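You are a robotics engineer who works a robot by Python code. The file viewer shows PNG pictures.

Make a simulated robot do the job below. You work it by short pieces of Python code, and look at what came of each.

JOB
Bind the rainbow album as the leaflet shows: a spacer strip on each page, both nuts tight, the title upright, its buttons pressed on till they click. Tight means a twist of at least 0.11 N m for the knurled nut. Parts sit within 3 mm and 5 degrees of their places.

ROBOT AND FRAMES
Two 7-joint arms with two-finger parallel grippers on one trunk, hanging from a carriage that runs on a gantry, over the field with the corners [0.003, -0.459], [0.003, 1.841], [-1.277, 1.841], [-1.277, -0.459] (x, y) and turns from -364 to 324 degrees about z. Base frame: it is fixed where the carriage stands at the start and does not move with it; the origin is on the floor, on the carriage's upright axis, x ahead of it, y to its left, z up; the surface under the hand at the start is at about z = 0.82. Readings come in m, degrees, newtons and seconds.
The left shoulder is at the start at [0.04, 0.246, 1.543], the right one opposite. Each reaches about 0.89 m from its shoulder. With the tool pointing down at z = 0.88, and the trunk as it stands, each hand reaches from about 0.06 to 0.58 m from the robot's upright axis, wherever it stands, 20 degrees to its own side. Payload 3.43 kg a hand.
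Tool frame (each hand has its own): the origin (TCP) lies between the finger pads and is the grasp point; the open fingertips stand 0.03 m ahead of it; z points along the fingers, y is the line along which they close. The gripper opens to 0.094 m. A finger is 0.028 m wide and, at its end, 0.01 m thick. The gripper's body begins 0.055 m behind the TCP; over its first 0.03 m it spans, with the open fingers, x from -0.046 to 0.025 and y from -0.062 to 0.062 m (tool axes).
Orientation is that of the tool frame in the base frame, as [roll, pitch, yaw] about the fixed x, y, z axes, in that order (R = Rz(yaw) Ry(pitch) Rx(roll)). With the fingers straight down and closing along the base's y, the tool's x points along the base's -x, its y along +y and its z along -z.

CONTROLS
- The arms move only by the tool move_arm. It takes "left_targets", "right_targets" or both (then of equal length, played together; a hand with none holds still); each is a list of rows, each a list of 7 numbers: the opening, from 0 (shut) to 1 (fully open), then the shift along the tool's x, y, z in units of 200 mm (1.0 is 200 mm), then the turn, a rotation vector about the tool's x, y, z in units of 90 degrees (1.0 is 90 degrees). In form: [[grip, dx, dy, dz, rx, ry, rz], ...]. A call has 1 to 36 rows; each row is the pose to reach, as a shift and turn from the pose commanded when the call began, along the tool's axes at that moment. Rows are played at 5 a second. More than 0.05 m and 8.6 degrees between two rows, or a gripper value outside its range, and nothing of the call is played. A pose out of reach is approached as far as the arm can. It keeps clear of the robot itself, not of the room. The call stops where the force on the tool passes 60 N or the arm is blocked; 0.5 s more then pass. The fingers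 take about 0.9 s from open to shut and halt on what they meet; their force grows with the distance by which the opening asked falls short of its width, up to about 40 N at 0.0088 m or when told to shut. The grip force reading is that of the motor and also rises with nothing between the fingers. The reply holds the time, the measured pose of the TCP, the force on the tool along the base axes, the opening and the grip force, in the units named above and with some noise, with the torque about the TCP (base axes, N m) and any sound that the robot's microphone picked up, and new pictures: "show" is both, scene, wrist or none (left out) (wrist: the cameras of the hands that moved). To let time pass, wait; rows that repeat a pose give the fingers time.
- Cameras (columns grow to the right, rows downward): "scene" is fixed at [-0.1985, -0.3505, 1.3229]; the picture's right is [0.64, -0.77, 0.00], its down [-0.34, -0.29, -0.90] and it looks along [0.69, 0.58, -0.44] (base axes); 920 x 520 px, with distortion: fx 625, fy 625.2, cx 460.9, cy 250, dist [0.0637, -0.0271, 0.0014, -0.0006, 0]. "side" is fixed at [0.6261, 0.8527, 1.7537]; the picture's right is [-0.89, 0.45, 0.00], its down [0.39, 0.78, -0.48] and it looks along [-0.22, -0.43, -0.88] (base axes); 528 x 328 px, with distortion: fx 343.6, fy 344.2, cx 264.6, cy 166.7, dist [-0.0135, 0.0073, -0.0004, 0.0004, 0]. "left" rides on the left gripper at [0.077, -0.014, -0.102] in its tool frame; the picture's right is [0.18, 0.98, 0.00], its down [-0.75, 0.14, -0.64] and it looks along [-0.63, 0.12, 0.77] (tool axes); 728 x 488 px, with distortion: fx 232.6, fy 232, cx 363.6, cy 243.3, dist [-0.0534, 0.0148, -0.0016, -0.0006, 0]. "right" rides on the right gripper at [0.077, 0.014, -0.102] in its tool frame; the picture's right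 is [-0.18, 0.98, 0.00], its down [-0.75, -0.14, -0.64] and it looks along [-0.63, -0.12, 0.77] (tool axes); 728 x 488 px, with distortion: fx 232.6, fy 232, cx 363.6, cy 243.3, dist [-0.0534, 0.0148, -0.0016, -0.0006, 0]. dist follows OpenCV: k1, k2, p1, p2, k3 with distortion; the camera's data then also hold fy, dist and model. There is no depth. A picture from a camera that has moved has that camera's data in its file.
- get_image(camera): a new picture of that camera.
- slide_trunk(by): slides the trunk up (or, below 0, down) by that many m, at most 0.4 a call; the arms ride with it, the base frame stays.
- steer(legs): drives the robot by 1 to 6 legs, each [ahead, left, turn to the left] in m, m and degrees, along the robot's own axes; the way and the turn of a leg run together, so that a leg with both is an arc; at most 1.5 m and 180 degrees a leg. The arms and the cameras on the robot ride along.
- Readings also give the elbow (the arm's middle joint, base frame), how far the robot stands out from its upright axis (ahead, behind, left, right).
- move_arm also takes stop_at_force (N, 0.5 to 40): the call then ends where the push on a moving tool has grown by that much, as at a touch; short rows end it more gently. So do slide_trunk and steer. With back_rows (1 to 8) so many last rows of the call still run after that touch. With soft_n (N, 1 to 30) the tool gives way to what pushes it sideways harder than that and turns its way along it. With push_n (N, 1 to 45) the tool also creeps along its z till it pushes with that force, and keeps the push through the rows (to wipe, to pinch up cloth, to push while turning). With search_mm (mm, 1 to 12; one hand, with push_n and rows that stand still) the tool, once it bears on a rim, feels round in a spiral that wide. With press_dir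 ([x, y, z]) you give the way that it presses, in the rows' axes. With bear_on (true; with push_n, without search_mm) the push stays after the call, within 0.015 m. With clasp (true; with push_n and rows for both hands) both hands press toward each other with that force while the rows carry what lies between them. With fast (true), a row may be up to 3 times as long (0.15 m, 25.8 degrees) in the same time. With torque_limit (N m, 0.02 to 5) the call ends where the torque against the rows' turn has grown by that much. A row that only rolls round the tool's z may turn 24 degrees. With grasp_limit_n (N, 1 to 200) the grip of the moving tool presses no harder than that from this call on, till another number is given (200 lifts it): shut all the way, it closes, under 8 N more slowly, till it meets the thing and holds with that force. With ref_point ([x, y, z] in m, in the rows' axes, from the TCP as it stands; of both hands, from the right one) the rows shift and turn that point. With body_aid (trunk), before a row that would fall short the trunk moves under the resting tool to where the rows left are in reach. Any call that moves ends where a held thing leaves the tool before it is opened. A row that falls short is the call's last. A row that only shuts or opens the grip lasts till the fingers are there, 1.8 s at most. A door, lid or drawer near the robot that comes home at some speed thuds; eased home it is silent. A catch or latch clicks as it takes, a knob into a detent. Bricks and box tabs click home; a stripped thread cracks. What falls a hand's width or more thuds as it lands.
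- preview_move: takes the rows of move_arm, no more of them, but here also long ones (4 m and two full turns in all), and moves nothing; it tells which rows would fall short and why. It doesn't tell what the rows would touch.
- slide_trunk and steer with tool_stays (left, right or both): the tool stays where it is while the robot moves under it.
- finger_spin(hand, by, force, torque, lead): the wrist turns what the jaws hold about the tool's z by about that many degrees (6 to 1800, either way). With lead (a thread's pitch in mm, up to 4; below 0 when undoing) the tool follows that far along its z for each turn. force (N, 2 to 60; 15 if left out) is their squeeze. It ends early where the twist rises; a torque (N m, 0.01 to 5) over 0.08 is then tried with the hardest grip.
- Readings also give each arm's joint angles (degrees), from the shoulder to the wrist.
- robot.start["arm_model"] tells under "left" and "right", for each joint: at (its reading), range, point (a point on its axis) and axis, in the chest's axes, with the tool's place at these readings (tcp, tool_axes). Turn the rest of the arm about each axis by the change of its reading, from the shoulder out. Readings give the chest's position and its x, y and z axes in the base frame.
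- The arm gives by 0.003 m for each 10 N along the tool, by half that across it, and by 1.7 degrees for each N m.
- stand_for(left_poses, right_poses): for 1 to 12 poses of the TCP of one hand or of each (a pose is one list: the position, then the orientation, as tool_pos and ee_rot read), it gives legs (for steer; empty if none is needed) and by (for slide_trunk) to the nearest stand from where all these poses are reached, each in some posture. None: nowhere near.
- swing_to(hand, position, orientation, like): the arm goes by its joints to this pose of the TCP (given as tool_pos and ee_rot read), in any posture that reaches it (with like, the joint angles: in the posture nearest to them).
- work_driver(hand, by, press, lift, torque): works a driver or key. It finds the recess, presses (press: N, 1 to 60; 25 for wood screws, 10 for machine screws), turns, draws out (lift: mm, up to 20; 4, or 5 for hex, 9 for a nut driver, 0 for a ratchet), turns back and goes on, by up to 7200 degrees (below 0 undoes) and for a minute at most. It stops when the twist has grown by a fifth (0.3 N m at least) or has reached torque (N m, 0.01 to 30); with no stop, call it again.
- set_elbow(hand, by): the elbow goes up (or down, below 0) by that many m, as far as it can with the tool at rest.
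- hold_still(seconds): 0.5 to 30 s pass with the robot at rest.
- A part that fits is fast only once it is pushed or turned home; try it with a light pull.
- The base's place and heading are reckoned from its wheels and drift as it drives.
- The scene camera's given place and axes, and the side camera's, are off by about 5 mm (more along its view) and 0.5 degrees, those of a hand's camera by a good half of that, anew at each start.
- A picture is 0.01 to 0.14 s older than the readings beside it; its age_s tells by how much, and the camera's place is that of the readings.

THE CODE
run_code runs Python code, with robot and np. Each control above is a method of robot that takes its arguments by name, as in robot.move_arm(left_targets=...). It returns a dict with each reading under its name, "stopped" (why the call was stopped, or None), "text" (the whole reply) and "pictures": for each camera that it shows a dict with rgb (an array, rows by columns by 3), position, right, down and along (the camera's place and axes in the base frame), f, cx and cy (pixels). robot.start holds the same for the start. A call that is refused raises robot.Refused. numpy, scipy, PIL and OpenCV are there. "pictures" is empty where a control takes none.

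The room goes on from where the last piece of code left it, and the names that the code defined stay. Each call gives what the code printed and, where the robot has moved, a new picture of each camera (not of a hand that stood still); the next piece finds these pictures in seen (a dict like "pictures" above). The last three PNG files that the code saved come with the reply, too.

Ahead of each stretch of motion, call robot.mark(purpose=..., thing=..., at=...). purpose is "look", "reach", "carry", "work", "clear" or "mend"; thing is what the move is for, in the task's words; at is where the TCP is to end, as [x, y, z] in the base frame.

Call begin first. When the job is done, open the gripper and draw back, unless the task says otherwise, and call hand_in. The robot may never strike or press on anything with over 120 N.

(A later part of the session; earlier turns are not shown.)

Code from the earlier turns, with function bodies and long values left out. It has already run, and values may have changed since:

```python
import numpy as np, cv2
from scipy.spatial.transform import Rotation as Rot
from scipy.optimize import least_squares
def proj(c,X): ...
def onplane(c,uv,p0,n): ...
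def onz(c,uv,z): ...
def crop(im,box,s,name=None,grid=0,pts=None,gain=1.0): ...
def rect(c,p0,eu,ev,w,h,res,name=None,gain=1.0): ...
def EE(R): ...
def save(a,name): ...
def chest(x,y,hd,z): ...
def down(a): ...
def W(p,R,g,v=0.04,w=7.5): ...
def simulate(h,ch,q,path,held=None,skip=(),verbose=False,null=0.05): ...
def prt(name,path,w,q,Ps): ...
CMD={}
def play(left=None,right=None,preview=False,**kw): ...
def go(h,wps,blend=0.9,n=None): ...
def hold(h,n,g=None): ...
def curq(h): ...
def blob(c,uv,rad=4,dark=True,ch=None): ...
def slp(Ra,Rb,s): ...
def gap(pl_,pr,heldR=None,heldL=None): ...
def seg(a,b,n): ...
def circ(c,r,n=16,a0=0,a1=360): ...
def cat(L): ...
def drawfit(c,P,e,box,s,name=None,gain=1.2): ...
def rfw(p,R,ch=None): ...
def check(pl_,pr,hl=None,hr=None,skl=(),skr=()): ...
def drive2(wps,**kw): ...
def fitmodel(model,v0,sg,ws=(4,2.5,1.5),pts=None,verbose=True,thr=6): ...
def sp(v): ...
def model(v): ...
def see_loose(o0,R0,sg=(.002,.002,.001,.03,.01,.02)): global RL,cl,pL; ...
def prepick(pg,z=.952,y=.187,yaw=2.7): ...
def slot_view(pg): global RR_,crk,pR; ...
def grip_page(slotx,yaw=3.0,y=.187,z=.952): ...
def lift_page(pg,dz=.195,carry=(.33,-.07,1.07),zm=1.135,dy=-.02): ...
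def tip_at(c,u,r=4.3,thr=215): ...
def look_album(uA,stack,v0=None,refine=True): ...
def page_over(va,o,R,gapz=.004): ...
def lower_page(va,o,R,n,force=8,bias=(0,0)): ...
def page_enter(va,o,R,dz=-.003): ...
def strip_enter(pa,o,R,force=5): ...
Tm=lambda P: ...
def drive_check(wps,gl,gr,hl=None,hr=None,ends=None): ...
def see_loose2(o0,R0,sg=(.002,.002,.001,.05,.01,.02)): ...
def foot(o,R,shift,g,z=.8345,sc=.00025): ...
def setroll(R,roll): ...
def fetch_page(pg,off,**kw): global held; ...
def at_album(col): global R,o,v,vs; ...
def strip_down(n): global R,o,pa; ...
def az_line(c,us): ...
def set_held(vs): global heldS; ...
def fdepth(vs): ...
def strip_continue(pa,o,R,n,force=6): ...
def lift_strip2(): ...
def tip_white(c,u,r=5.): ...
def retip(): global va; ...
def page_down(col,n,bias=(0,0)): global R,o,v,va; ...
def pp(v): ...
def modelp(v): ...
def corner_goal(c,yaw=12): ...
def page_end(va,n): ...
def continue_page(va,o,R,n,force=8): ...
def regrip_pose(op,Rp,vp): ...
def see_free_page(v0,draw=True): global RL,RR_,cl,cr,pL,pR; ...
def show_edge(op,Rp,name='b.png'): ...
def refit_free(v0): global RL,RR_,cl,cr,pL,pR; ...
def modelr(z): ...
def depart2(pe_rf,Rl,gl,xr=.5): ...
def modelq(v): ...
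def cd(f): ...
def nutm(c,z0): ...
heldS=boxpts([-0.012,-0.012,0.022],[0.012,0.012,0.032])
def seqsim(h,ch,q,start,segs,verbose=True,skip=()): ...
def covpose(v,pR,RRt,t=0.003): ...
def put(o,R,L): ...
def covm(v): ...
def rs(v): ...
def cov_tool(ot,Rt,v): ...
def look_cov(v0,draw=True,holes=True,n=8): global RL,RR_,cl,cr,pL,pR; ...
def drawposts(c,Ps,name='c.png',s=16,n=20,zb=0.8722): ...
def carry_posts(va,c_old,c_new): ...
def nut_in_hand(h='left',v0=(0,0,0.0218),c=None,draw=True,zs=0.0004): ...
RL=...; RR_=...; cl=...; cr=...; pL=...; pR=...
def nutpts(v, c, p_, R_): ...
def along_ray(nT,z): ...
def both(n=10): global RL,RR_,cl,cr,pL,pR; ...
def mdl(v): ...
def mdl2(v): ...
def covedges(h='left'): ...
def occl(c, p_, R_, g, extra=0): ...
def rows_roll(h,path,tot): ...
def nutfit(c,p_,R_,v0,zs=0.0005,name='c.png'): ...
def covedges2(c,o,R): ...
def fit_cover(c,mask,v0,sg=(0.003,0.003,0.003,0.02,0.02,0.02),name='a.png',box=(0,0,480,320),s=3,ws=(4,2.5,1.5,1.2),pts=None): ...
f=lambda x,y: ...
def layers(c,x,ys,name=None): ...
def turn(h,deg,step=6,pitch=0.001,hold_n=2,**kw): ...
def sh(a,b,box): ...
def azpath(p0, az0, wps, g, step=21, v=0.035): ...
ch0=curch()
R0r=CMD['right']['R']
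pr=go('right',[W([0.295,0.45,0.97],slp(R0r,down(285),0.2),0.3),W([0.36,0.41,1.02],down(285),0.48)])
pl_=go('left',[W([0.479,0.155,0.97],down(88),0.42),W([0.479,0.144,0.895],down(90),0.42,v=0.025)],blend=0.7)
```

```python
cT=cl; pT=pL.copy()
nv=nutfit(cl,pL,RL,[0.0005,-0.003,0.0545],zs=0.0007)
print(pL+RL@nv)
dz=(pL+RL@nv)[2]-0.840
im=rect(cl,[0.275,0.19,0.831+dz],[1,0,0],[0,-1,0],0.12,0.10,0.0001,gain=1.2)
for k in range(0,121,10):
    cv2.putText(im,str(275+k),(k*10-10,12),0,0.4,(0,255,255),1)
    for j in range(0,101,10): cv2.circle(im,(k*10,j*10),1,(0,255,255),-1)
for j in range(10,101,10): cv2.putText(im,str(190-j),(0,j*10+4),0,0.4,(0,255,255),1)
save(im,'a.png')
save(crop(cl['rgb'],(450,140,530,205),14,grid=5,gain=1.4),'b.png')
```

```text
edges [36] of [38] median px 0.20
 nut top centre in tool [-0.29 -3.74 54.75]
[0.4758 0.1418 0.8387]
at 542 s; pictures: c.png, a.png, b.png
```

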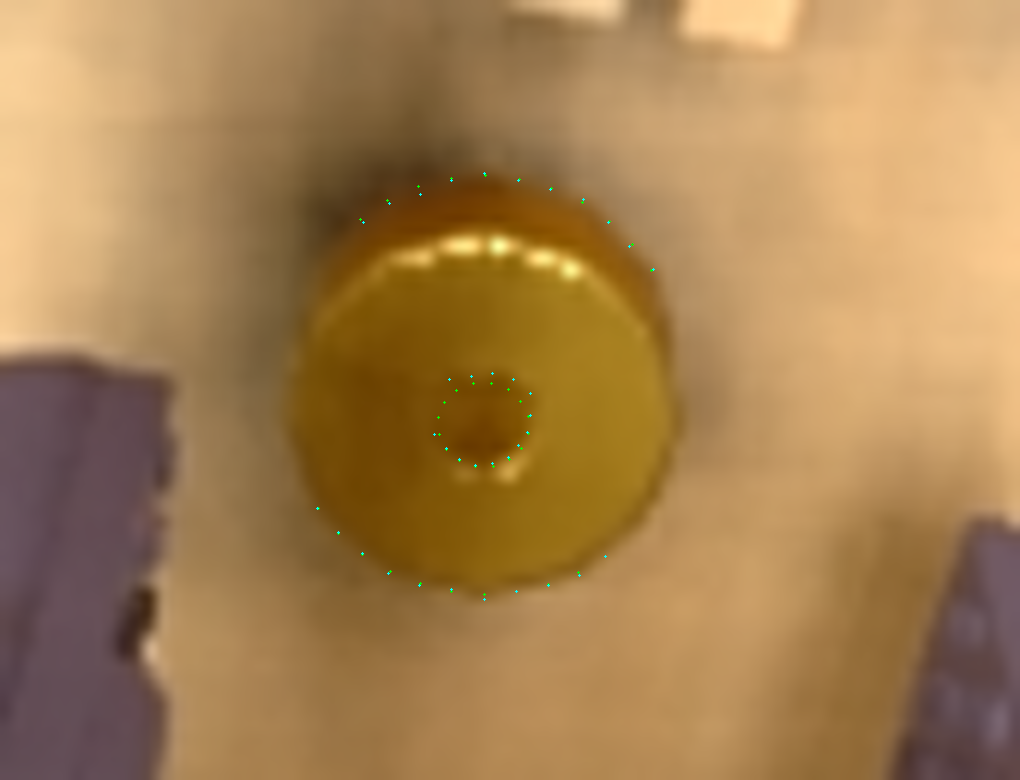

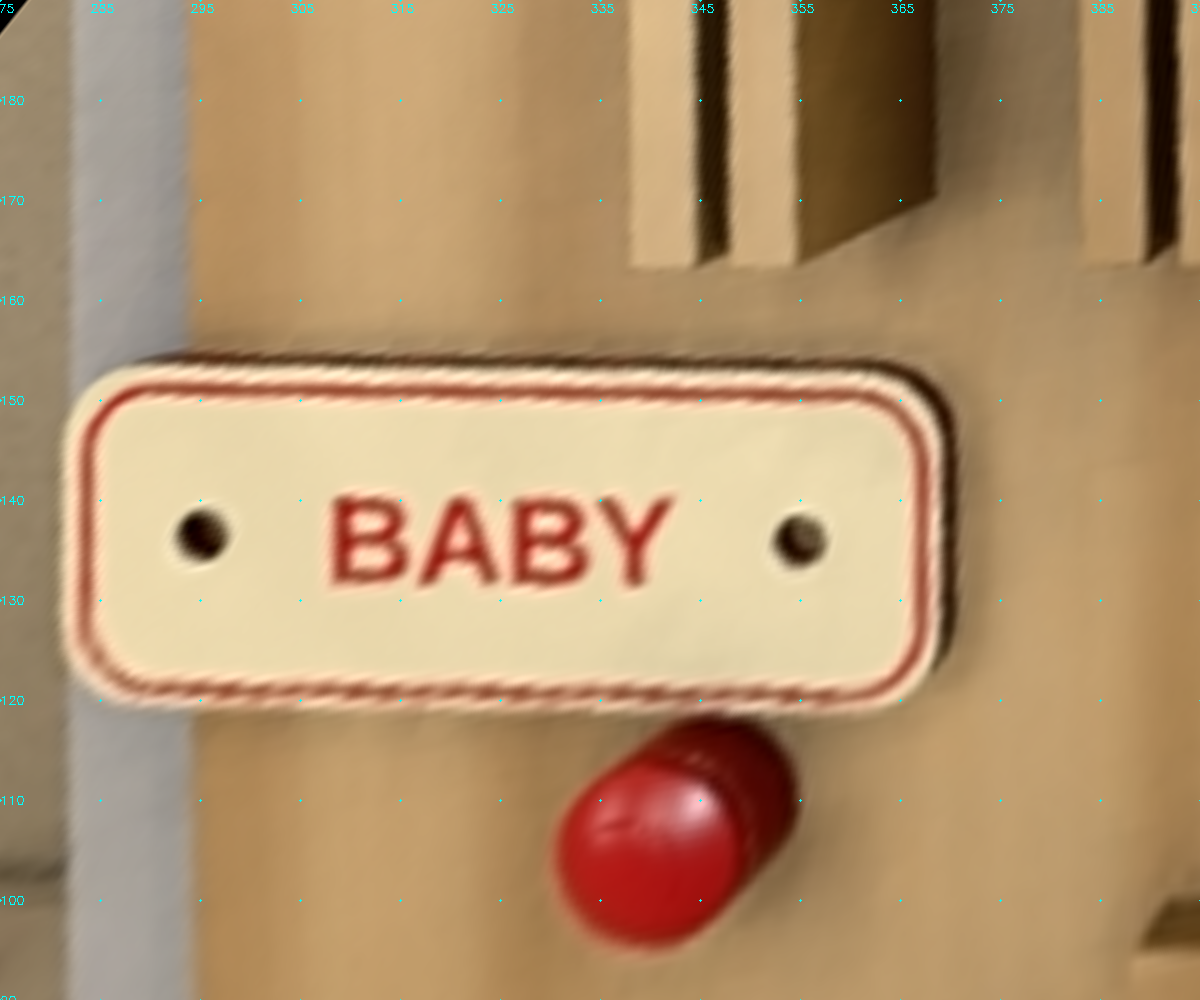

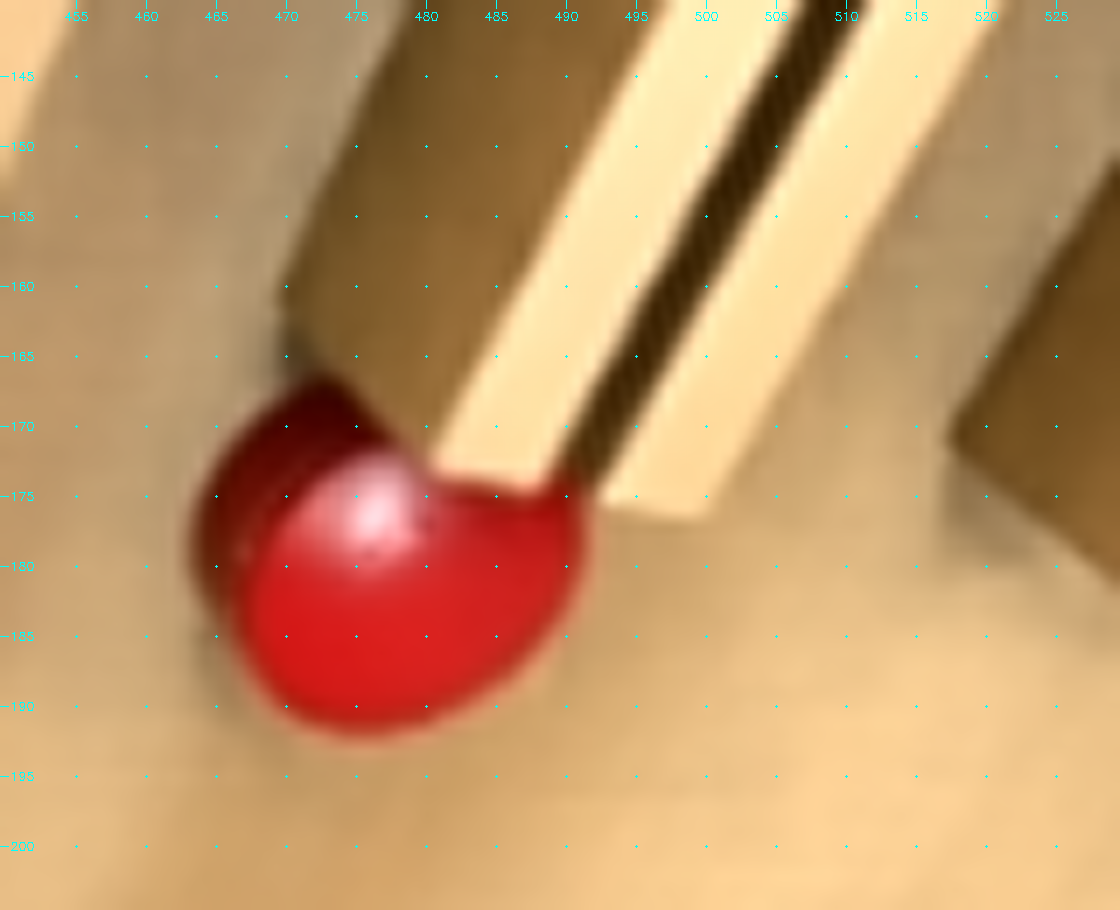

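```python
NUT0=np.array([-0.0026,-0.0006,0.0209])
p1=CMD['left']['p']+RL@(nv-NUT0)
print(p1)
r=play(left=go('left',[W(p1+[0,0,0.014],down(90),0.38,v=0.012),W(p1,down(90),0.38,v=0.008)],blend=0.4))
both(8)
nv=nutfit(cl,pL,RL,NUT0,zs=0.0005)
```

```text
[0.4759 0.1461 0.8611]
t 543.9 stopped=None base [-0.0012, 0.1278, -0.4] chest z 1.4730
 left pos [474.8, 143.1, 861.8] rot [-179.9, 0.3, 90.1] F [-0.2, -0.1, -0.2] M [0.0, 0.0, 0.02] open 0.0364 grip 0.1 q [56, -4, -100, 38, -58, -15, 41] dev [-1.1, -3.0, 0.7] [-0.3, 0.1, 0.1]
  left joints allow a turn about the tool's z of: [250.0, -230.0]
 edges [38] of [38] median px 0.21
 nut top centre in tool [-1.89  0.22 21.56]
at 544 s; pictures: scene, left, side, c.png
```

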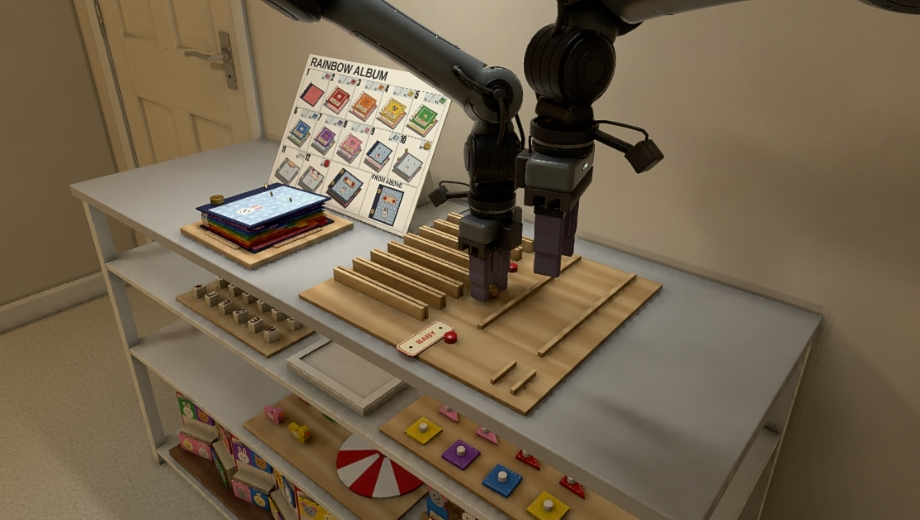

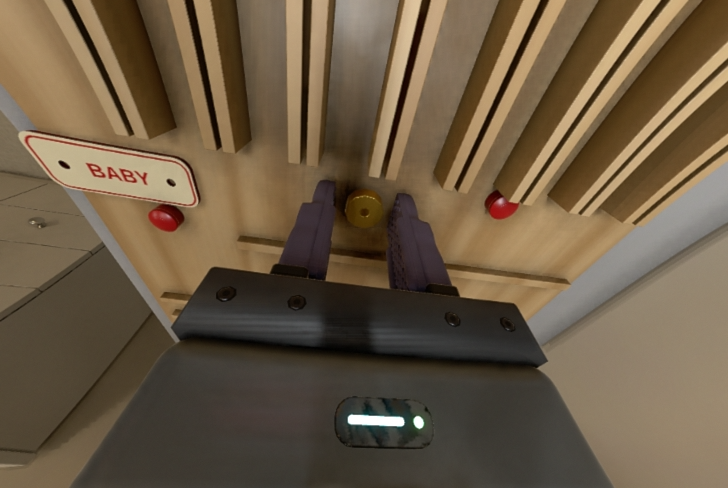

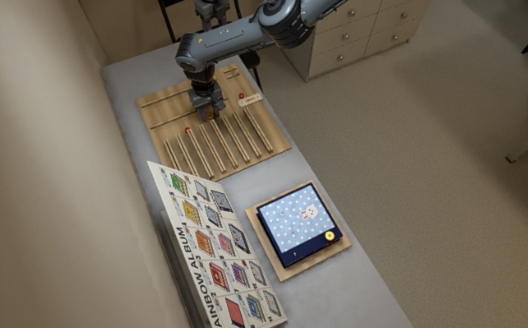

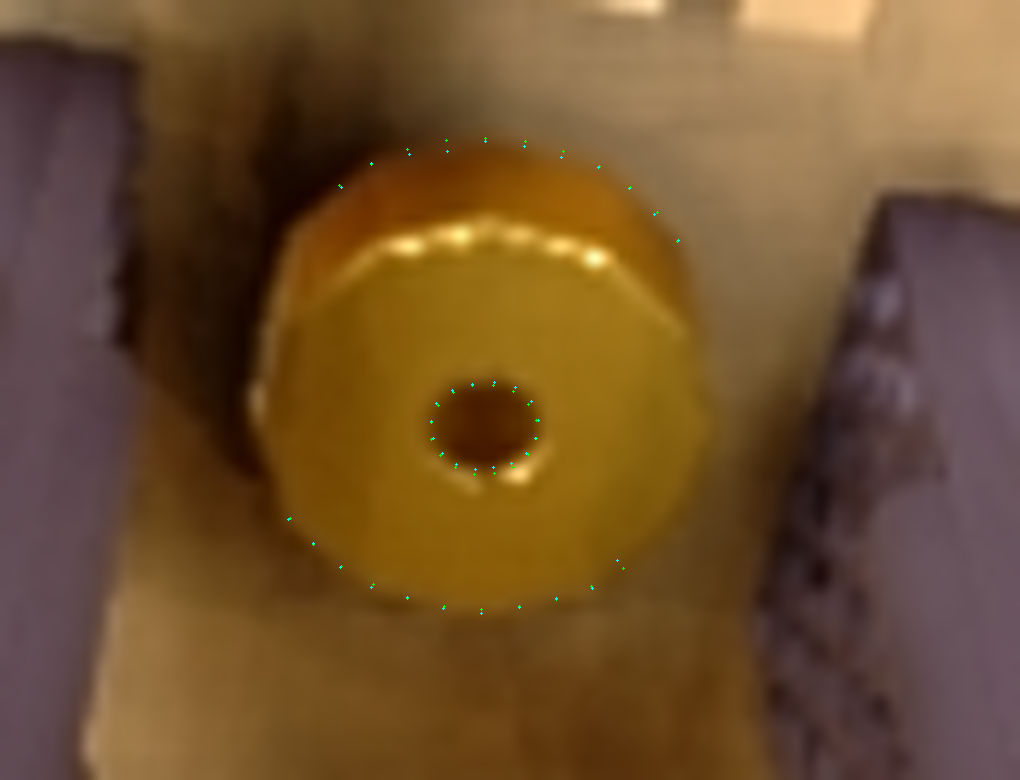

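```python
cT2=cl
p1=CMD['left']['p']+RL@np.array([0.0005,0.0008,0])
r=play(left=[(p1,down(90),0.3),(p1,down(90),0),(p1,down(90),0)],grasp_limit_n=18)
pl_=go('left',[W(p1+[0,0,0.05],down(90),0,v=0.022),W([0.46,0.23,0.98],down(130),0,w=8.2),W([0.44,0.315,1.0],down(178),0,w=8.2)])
pr=hold('right',4)+go('right',[W([0.325,0.06,0.99],down(330),0.48,w=8.2),W([0.317,0.1385,0.93],down(359.5),0.48,v=0.03,w=8.2),W([0.317,0.1385,0.895],down(359.5),0.48,v=0.02)])
print(len(pl_),len(pr),gap(pl_,pr))
if check(pl_,pr,heldS,None):
    robot.mark(purpose='reach',thing='title',at=[0.317,0.1385,0.857])
    r=play(pl_,pr)
    both(10)
    nv=nutfit(cl,pL,RL,NUT0,zs=0.0005)
    save(crop(cr['rgb'],(290,120,440,270),8,grid=10,gain=1.3),'a.png')
```

```text
t 545.5 stopped=None base [-0.0012, 0.1278, -0.4] chest z 1.4730
 left pos [476.4, 145.8, 860.5] rot [-179.9, 0.3, 90.1] F [-0.1, 0.0, 0.4] M [0.0, -0.02, -0.02] open 0.0231 grip 15.4 q [56, -4, -100, 38, -58, -15, 41] dev [-0.3, -0.8, -0.6] [-0.3, 0.1, 0.1]
  left_mean force: [0.03, -0.34, -0.03]
  right_mean force: [-0.28, -0.37, 0.0]
  left joints allow a turn about the tool's z of: [250.0, -230.0]
16 17 [89, 85, 81, 85, 90, 98, 109, 122, 127, 126, 120, 109, 93, 85, 81, 82, 82]
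left     16 err 0@0 lim 9@8 arm 157slots@0 body 76slots@0 fin 7slots@0 held 9slots@0 [68, 36, -96, 93, -72, -19, 143] [0.31 0.55 1.36]
right    17 err 0@0 lim 6@0 arm 182slots@16 body 98slots@16 fin 19slots@16 [63, 4, -117, 83, -58, -23, -10] [ 0.33 -0.11  1.31]
gap 81 every row is in reach
t 549.3 stopped=None base [-0.0013, 0.1278, -0.4] chest z 1.4728
 left pos [439.9, 313.2, 1000.2] rot [-179.9, 0.2, 178.0] F [-1.1, -0.2, 0.0] M [0.0, 0.0, 0.01] open 0.0231 grip 15.4 q [65, 36, -92, 93, -73, -21, 142] dev [-0.1, -1.8, 0.2] [-0.1, -0.2, -0.0]
 right pos [317.5, 139.5, 895.5] rot [179.9, 0.1, -0.8] F [0.4, 0.7, 0.0] M [-0.01, -0.03, 0.0] open 0.0452 grip 0.1 q [61, 4, -114, 82, -60, -25, -11] dev [0.5, 1.0, 0.5] [-0.1, 0.1, -0.3]
  left joints allow a turn about the tool's z of: [330.0, -30.0]
  right joints allow a turn about the tool's z of: [360.0, -180.0]
 edges [37] of [38] median px 0.36
 nut top centre in tool [-3.33 -0.59 21.65]
at 549 s; pictures: scene, right, left, side, c.png, a.png
```

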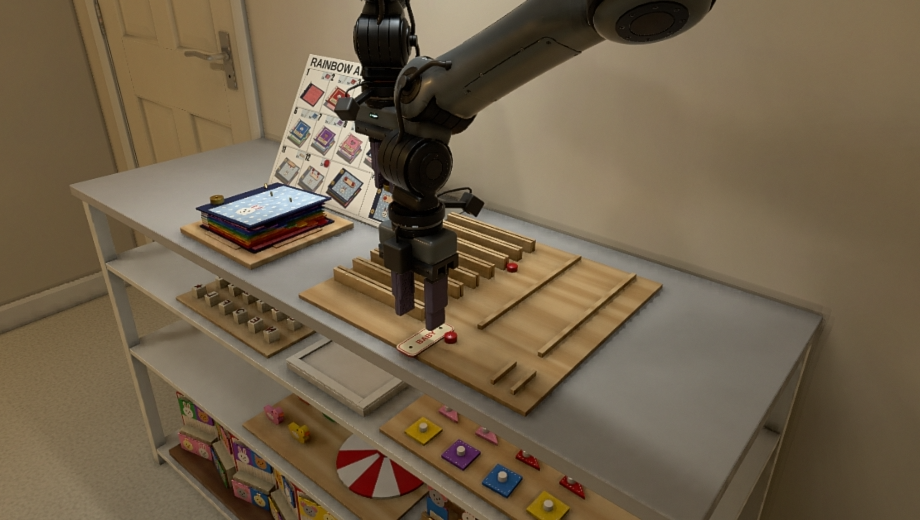

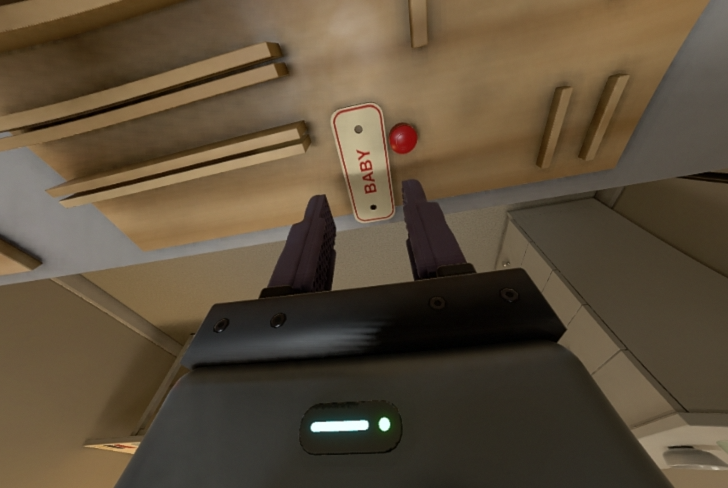

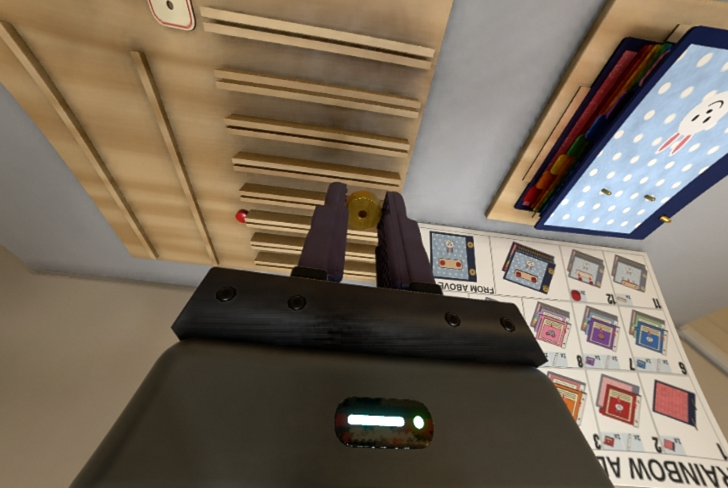

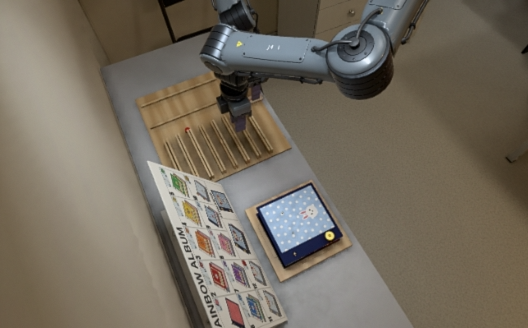

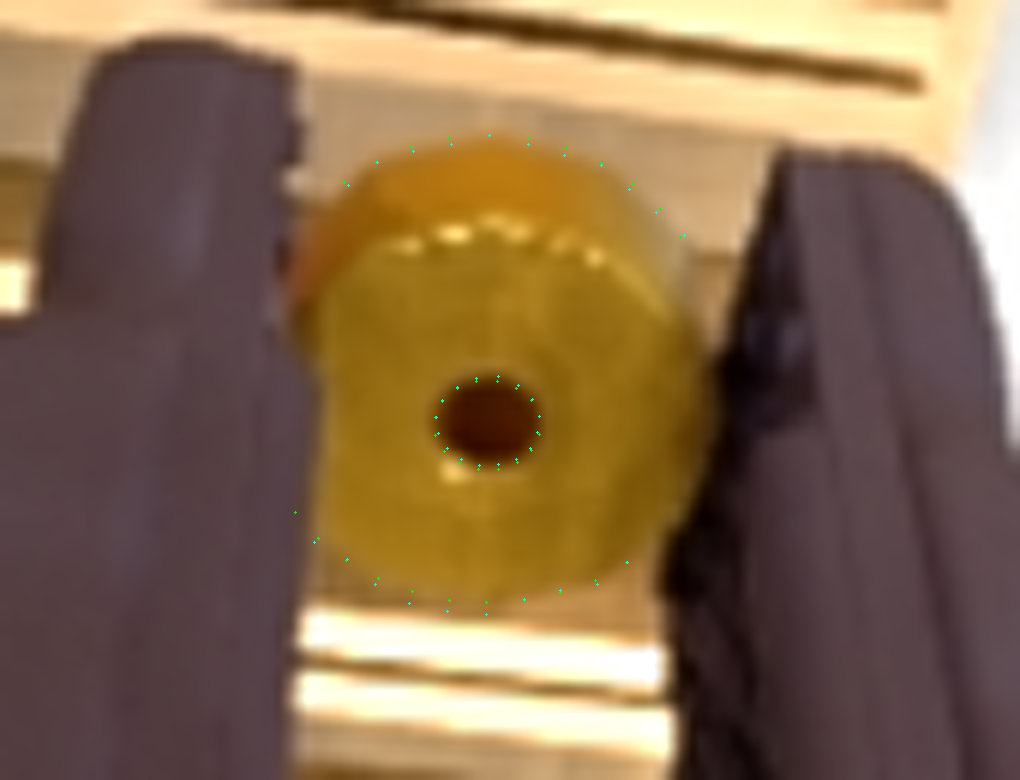

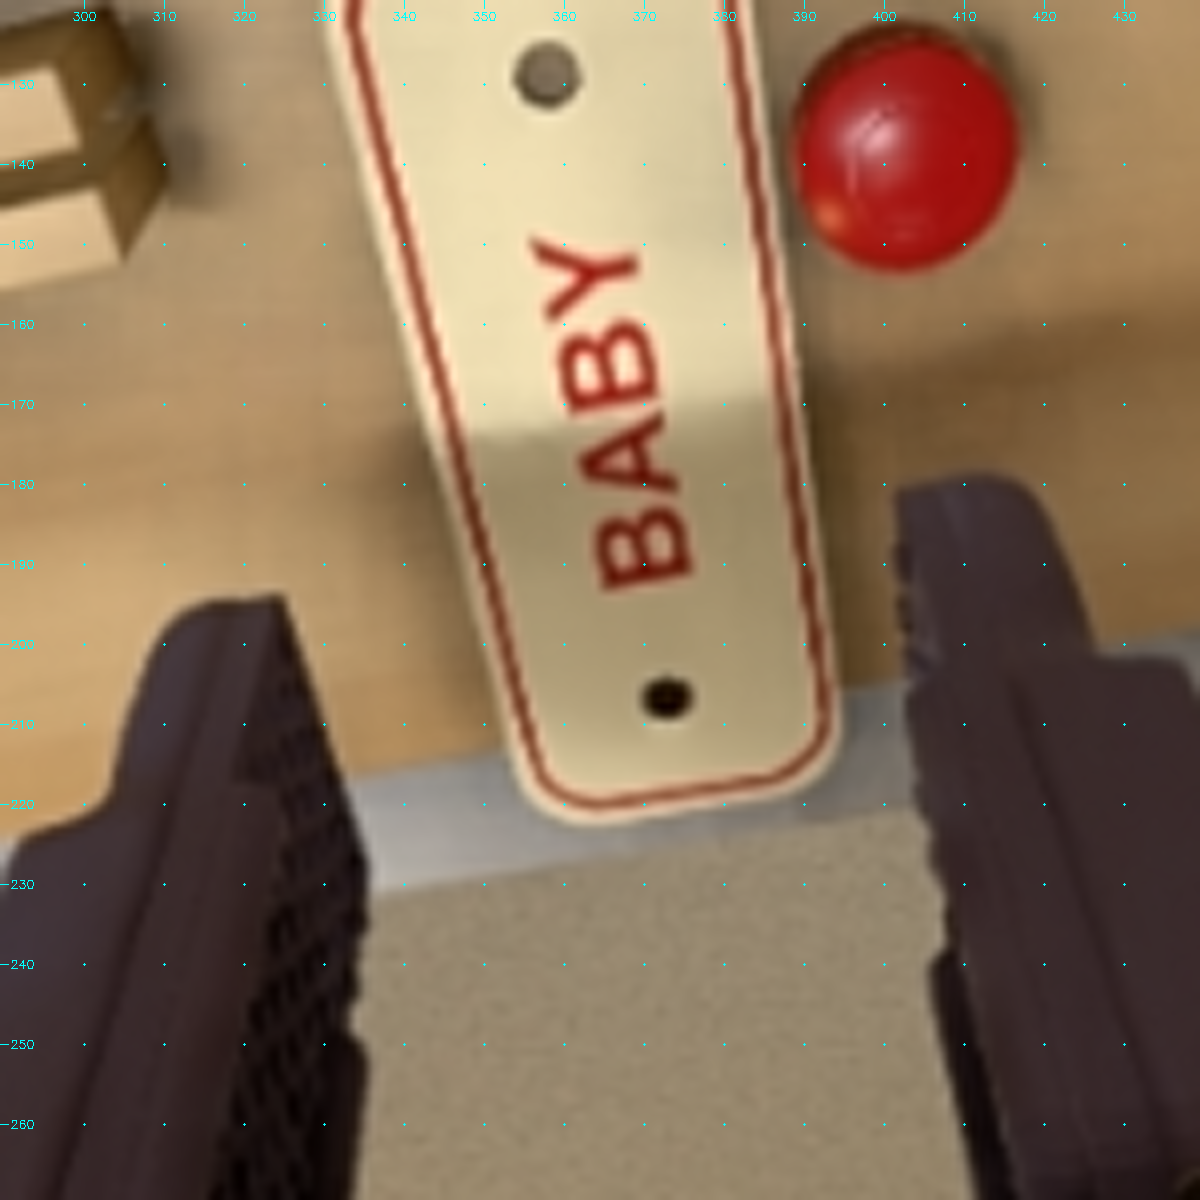

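```python
TD=dict(hl=0.044,hw=0.017,rh=0.0024,t=0.0025)
def titleL(d):
    return cat([circ([-0.03,0,0],d['rh'],14),circ([0.03,0,0],d['rh'],14),seg([-0.035,d['hw'],0],[0.035,d['hw'],0],20),seg([-0.035,-d['hw'],0],[0.035,-d['hw'],0],20),seg([-d['hl'],-0.009,0],[-d['hl'],0.009,0],6),seg([d['hl'],-0.009,0],[d['hl'],0.009,0],6)])
def lum(c):
    d=dict(c); d['rgb']=np.repeat(c['rgb'][...,1:2]*0.58,3,2); return d
h1=onz(cr,[372.8,206.7],0.8305)[0]; h2=onz(cr,[357.9,128.8],0.8305)[0]; print(h1,h2,np.linalg.norm(h2-h1))
def tm(v):
    d=dict(TD,hl=v[6],hw=v[7],rh=v[8])
    return [(cr,*put(v[:3],Rot.from_rotvec(v[3:6]).as_matrix(),titleL(d)),None)]
v0=np.r_[(h1+h2)/2,0,0,np.arctan2(*(h2-h1)[[1,0]]),0.044,0.017,0.0024]
v,E=fitmodel(tm,v0,[0.002,0.002,0.002,0.003,0.003,0.02,0.0005,0.0005,0.0003],ws=(1.5,1.2,1.0))
print(np.round(v[:3]*1000,2),np.round(np.degrees(v[3:6]),2),np.round(v[6:]*1000,2)); vT=v
drawfit(cr,tm(v)[0][1],E[0],(315,90,430,235),8,'a.png',gain=1.0)
print('title centre in tool',np.round(RR_.T@(v[:3]-pR)*1000,2),pR)
for z in (0.028,0.03):
    for u in ((325.0,193.9),(401.5,180.8),(335.7,229)):
        print(z,np.round(RR_.T@(onplane(cr,u,pR+RR_[:,2]*z,RR_[:,2])[0]-pR)*1000,2))
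b1=onz(cr,[402.6,138.7],0.835)[0]; print('button1',b1)
```

```text
[0.2952 0.1381 0.8305] [0.3547 0.1374 0.8305] 0.05951000040091434
 edges [80] of [80] median px 0.12
[324.34 137.7  829.51] [-0.02  0.03 -0.55] [43.91 17.06  2.53]
title centre in tool [ 7.97  1.51 63.97] [0.3163 0.1395 0.8935]
0.028 [ 13.92 -23.32  28.  ]
0.028 [13.93 22.98 28.  ]
0.028 [-12.9  -23.76  28.  ]
0.03 [ 12.95 -23.87  30.  ]
0.03 [12.96 23.16 30.  ]
0.03 [-14.3  -24.31  30.  ]
button1 [0.3442 0.1101 0.835 ]
at 549 s; pictures: a.png
```

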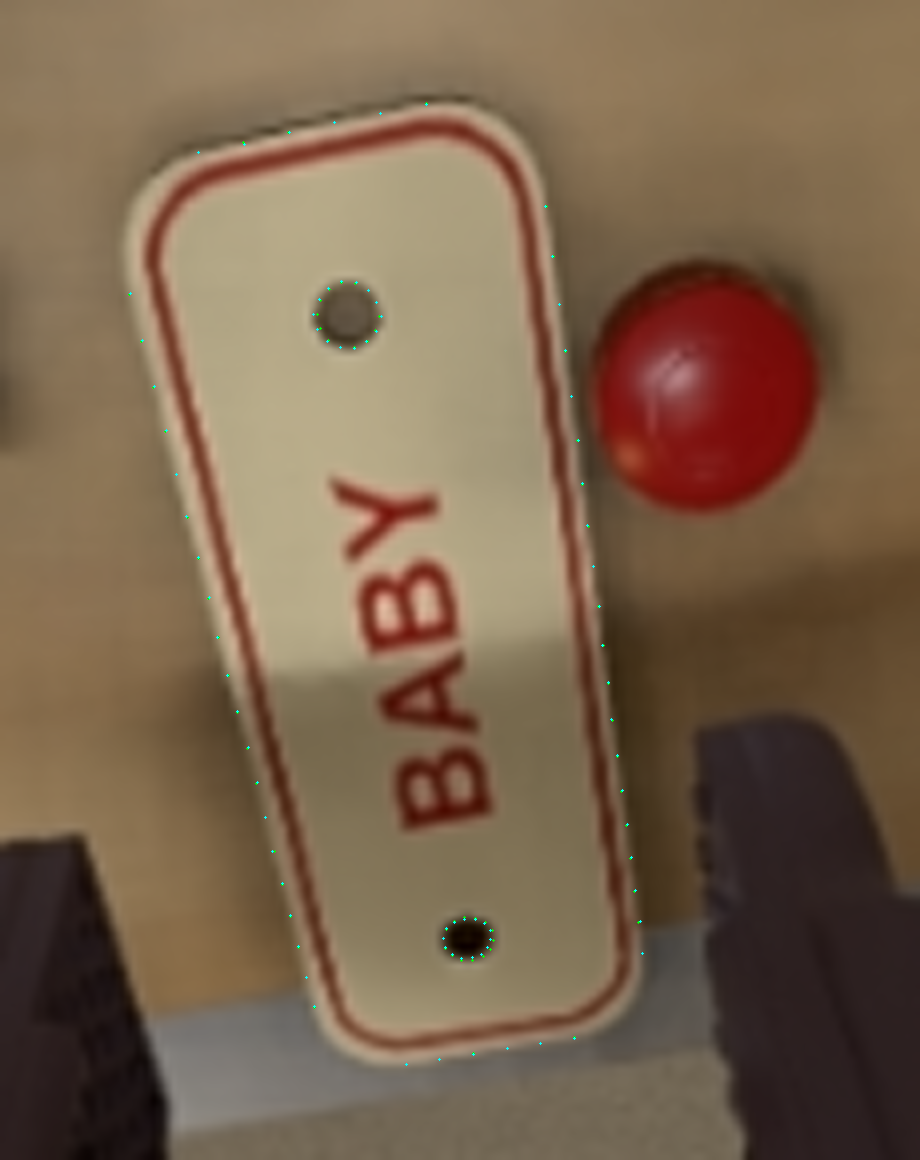

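```python
TD.update(hl=0.0439,hw=0.01705,rh=0.0025,t=0.0022)
Rg=down(359.5-0.3+ (np.degrees(vT[5])-np.degrees(np.arctan2(RR_[1,0],RR_[0,0])))+0.3)
print(np.degrees(vT[5]),EE(RR_),EE(Rg))
p1=CMD['right']['p']+RR_@np.array([0.0,0.0018,0.0325])
r=play(right=go('right',[W(p1,Rg,0.46,v=0.012)],blend=0.4))
both(6)
v,E=fitmodel(tm,np.r_[vT[:6],0.0439,0.01705,0.0025],[0.002,0.002,0.002,0.003,0.003,0.02,0.00005,0.00005,0.0001],ws=(3,2,1.2,1.0))
print('title centre in tool',np.round(RR_.T@(v[:3]-pR)*1000,2),np.degrees(v[5])-np.degrees(np.arctan2(RR_[1,0],RR_[0,0])))
drawfit(cr,tm(v)[0][1],E[0],(300,100,450,270),7,'a.png',gain=1.2)
```

```text
-0.5479346488936844 [179.8229  -0.0636  -0.8501] [180.       0.      -0.1979]
t 551.0 stopped=None base [-0.0012, 0.1278, -0.4] chest z 1.4728
 right pos [317.4, 138.1, 861.4] rot [179.6, 0.1, -0.3] F [0.1, -0.8, 0.3] M [0.01, -0.02, 0.02] open 0.0438 grip 0.1 q [58, 3, -116, 76, -56, -25, -16] dev [0.4, 1.5, -1.1] [-0.4, 0.1, -0.1]
  right joints allow a turn about the tool's z of: [350.0, -180.0]
 edges [65] of [80] median px 0.12
title centre in tool [ 6.55 -1.34 34.77] -0.26053842605687694
at 551 s; pictures: scene, right, side, a.png
```

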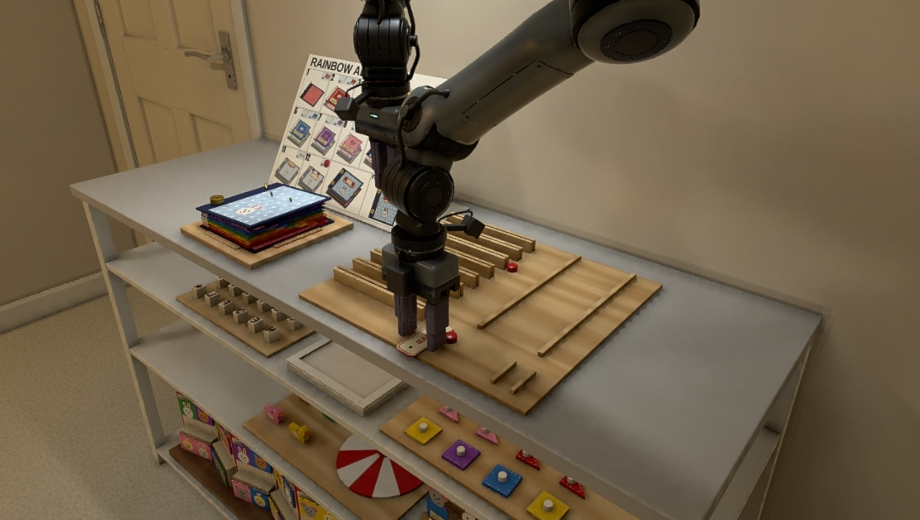

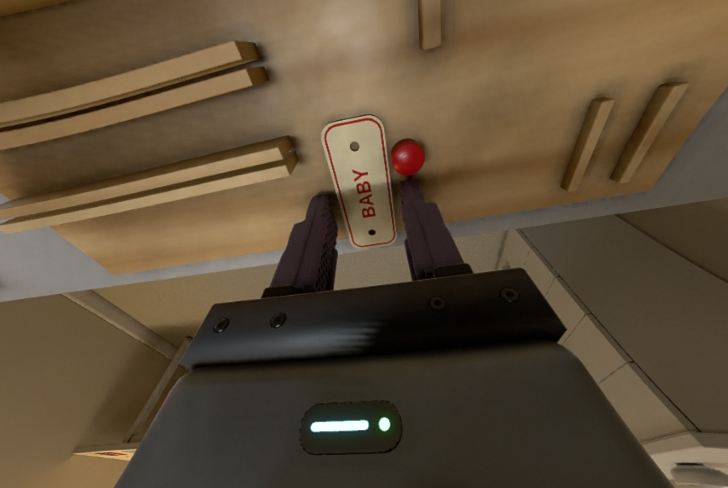

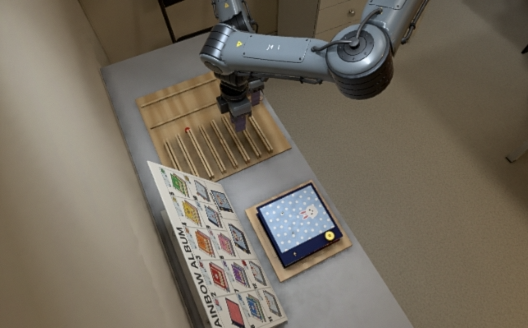

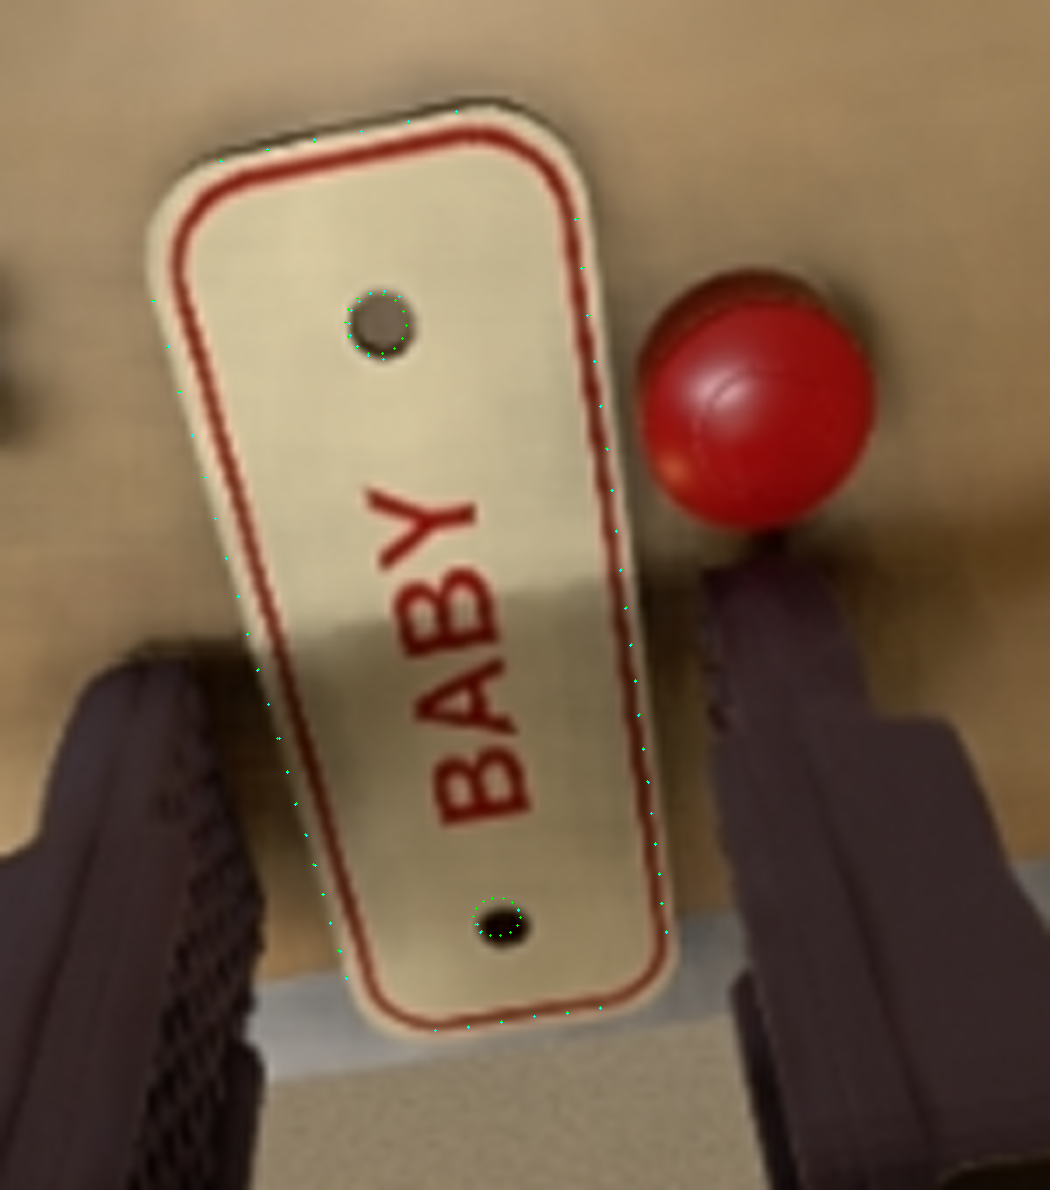

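```python
def fit_title(c,u1,u2,v0,sg=(0.003,0.003,0.003,0.004,0.004,0.03),mask=None,name='a.png',box=(300,100,450,270),s=7):
    u1=blob(c,u1,rad=4); u2=blob(c,u2,rad=5); H=np.array([[-0.03,0,0],[0.03,0,0]]); sg=np.array(sg); v0=np.array(v0,float)
    s_=least_squares(lambda v:np.r_[(proj(c,H@Rot.from_rotvec(v[3:6]).as_matrix().T+v[:3])-[u1,u2]).ravel()/0.2,(v-v0)/sg],v0)
    m=lambda v:[(c,*put(v[:3],Rot.from_rotvec(v[3:6]).as_matrix(),titleL(TD)),mask)]
    v,E=fitmodel(m,np.r_[s_.x[:3],v0[3:5],s_.x[5]],sg,ws=(1.2,1.0))
    if name: drawfit(c,m(v)[0][1],E[0],box,s,name,gain=1.2)
    return v
v=fit_title(cr,(371.2,232.0),(354.1,146.1),vT[:6])
tt=RR_.T@(v[:3]-pR); print('title centre in tool',np.round(tt*1000,2),np.degrees(v[5])-np.degrees(np.arctan2(RR_[1,0],RR_[0,0])))
dy=np.clip(tt[1]+0.0003,-0.001,0.001)
p0=CMD['right']['p']+RR_[:,1]*dy
path=[(p0+[0,0,-0.001*(k+1)],Rg,0.46) for k in range(7)]
r=play(right=path,stop_at_force=2.5)
both(6)
v=fit_title(cr,(371.0,235.5),(353.9,148.5),v,name='b.png')
tt=RR_.T@(v[:3]-pR); print('title centre in tool',np.round(tt*1000,2))
```

```text
edges [74] of [80] median px 0.12
title centre in tool [ 7.21 -0.53 31.89] -0.15414054233624208
t 553.0 stopped=stopped in row 7 (right hand): the force on the tool changed by as much as was asked; the commanded pose now lies on the row's line, as far along as the tool got base [-0.0012, 0.1278, -0.4] chest z 1.4728
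 right pos [317.7, 138.8, 857.6] rot [179.7, 0.1, -0.3] F [-0.2, -0.2, -0.2] M [0.01, -0.01, 0.0] open 0.0438 grip 0.1 q [58, 2, -117, 75, -55, -24, -17] dev [0.7, 2.0, 2.1] [-0.3, 0.1, -0.1]
  right joints allow a turn about the tool's z of: [350.0, -180.0]
  stopped in row 7 (right hand): the force on the tool changed by as much as was asked; the commanded pose now lies on the row's line, as far along as the tool got
 edges [74] of [80] median px 0.11
title centre in tool [ 7.16  0.12 27.8 ]
at 553 s; pictures: scene, right, side, a.png, b.png
```

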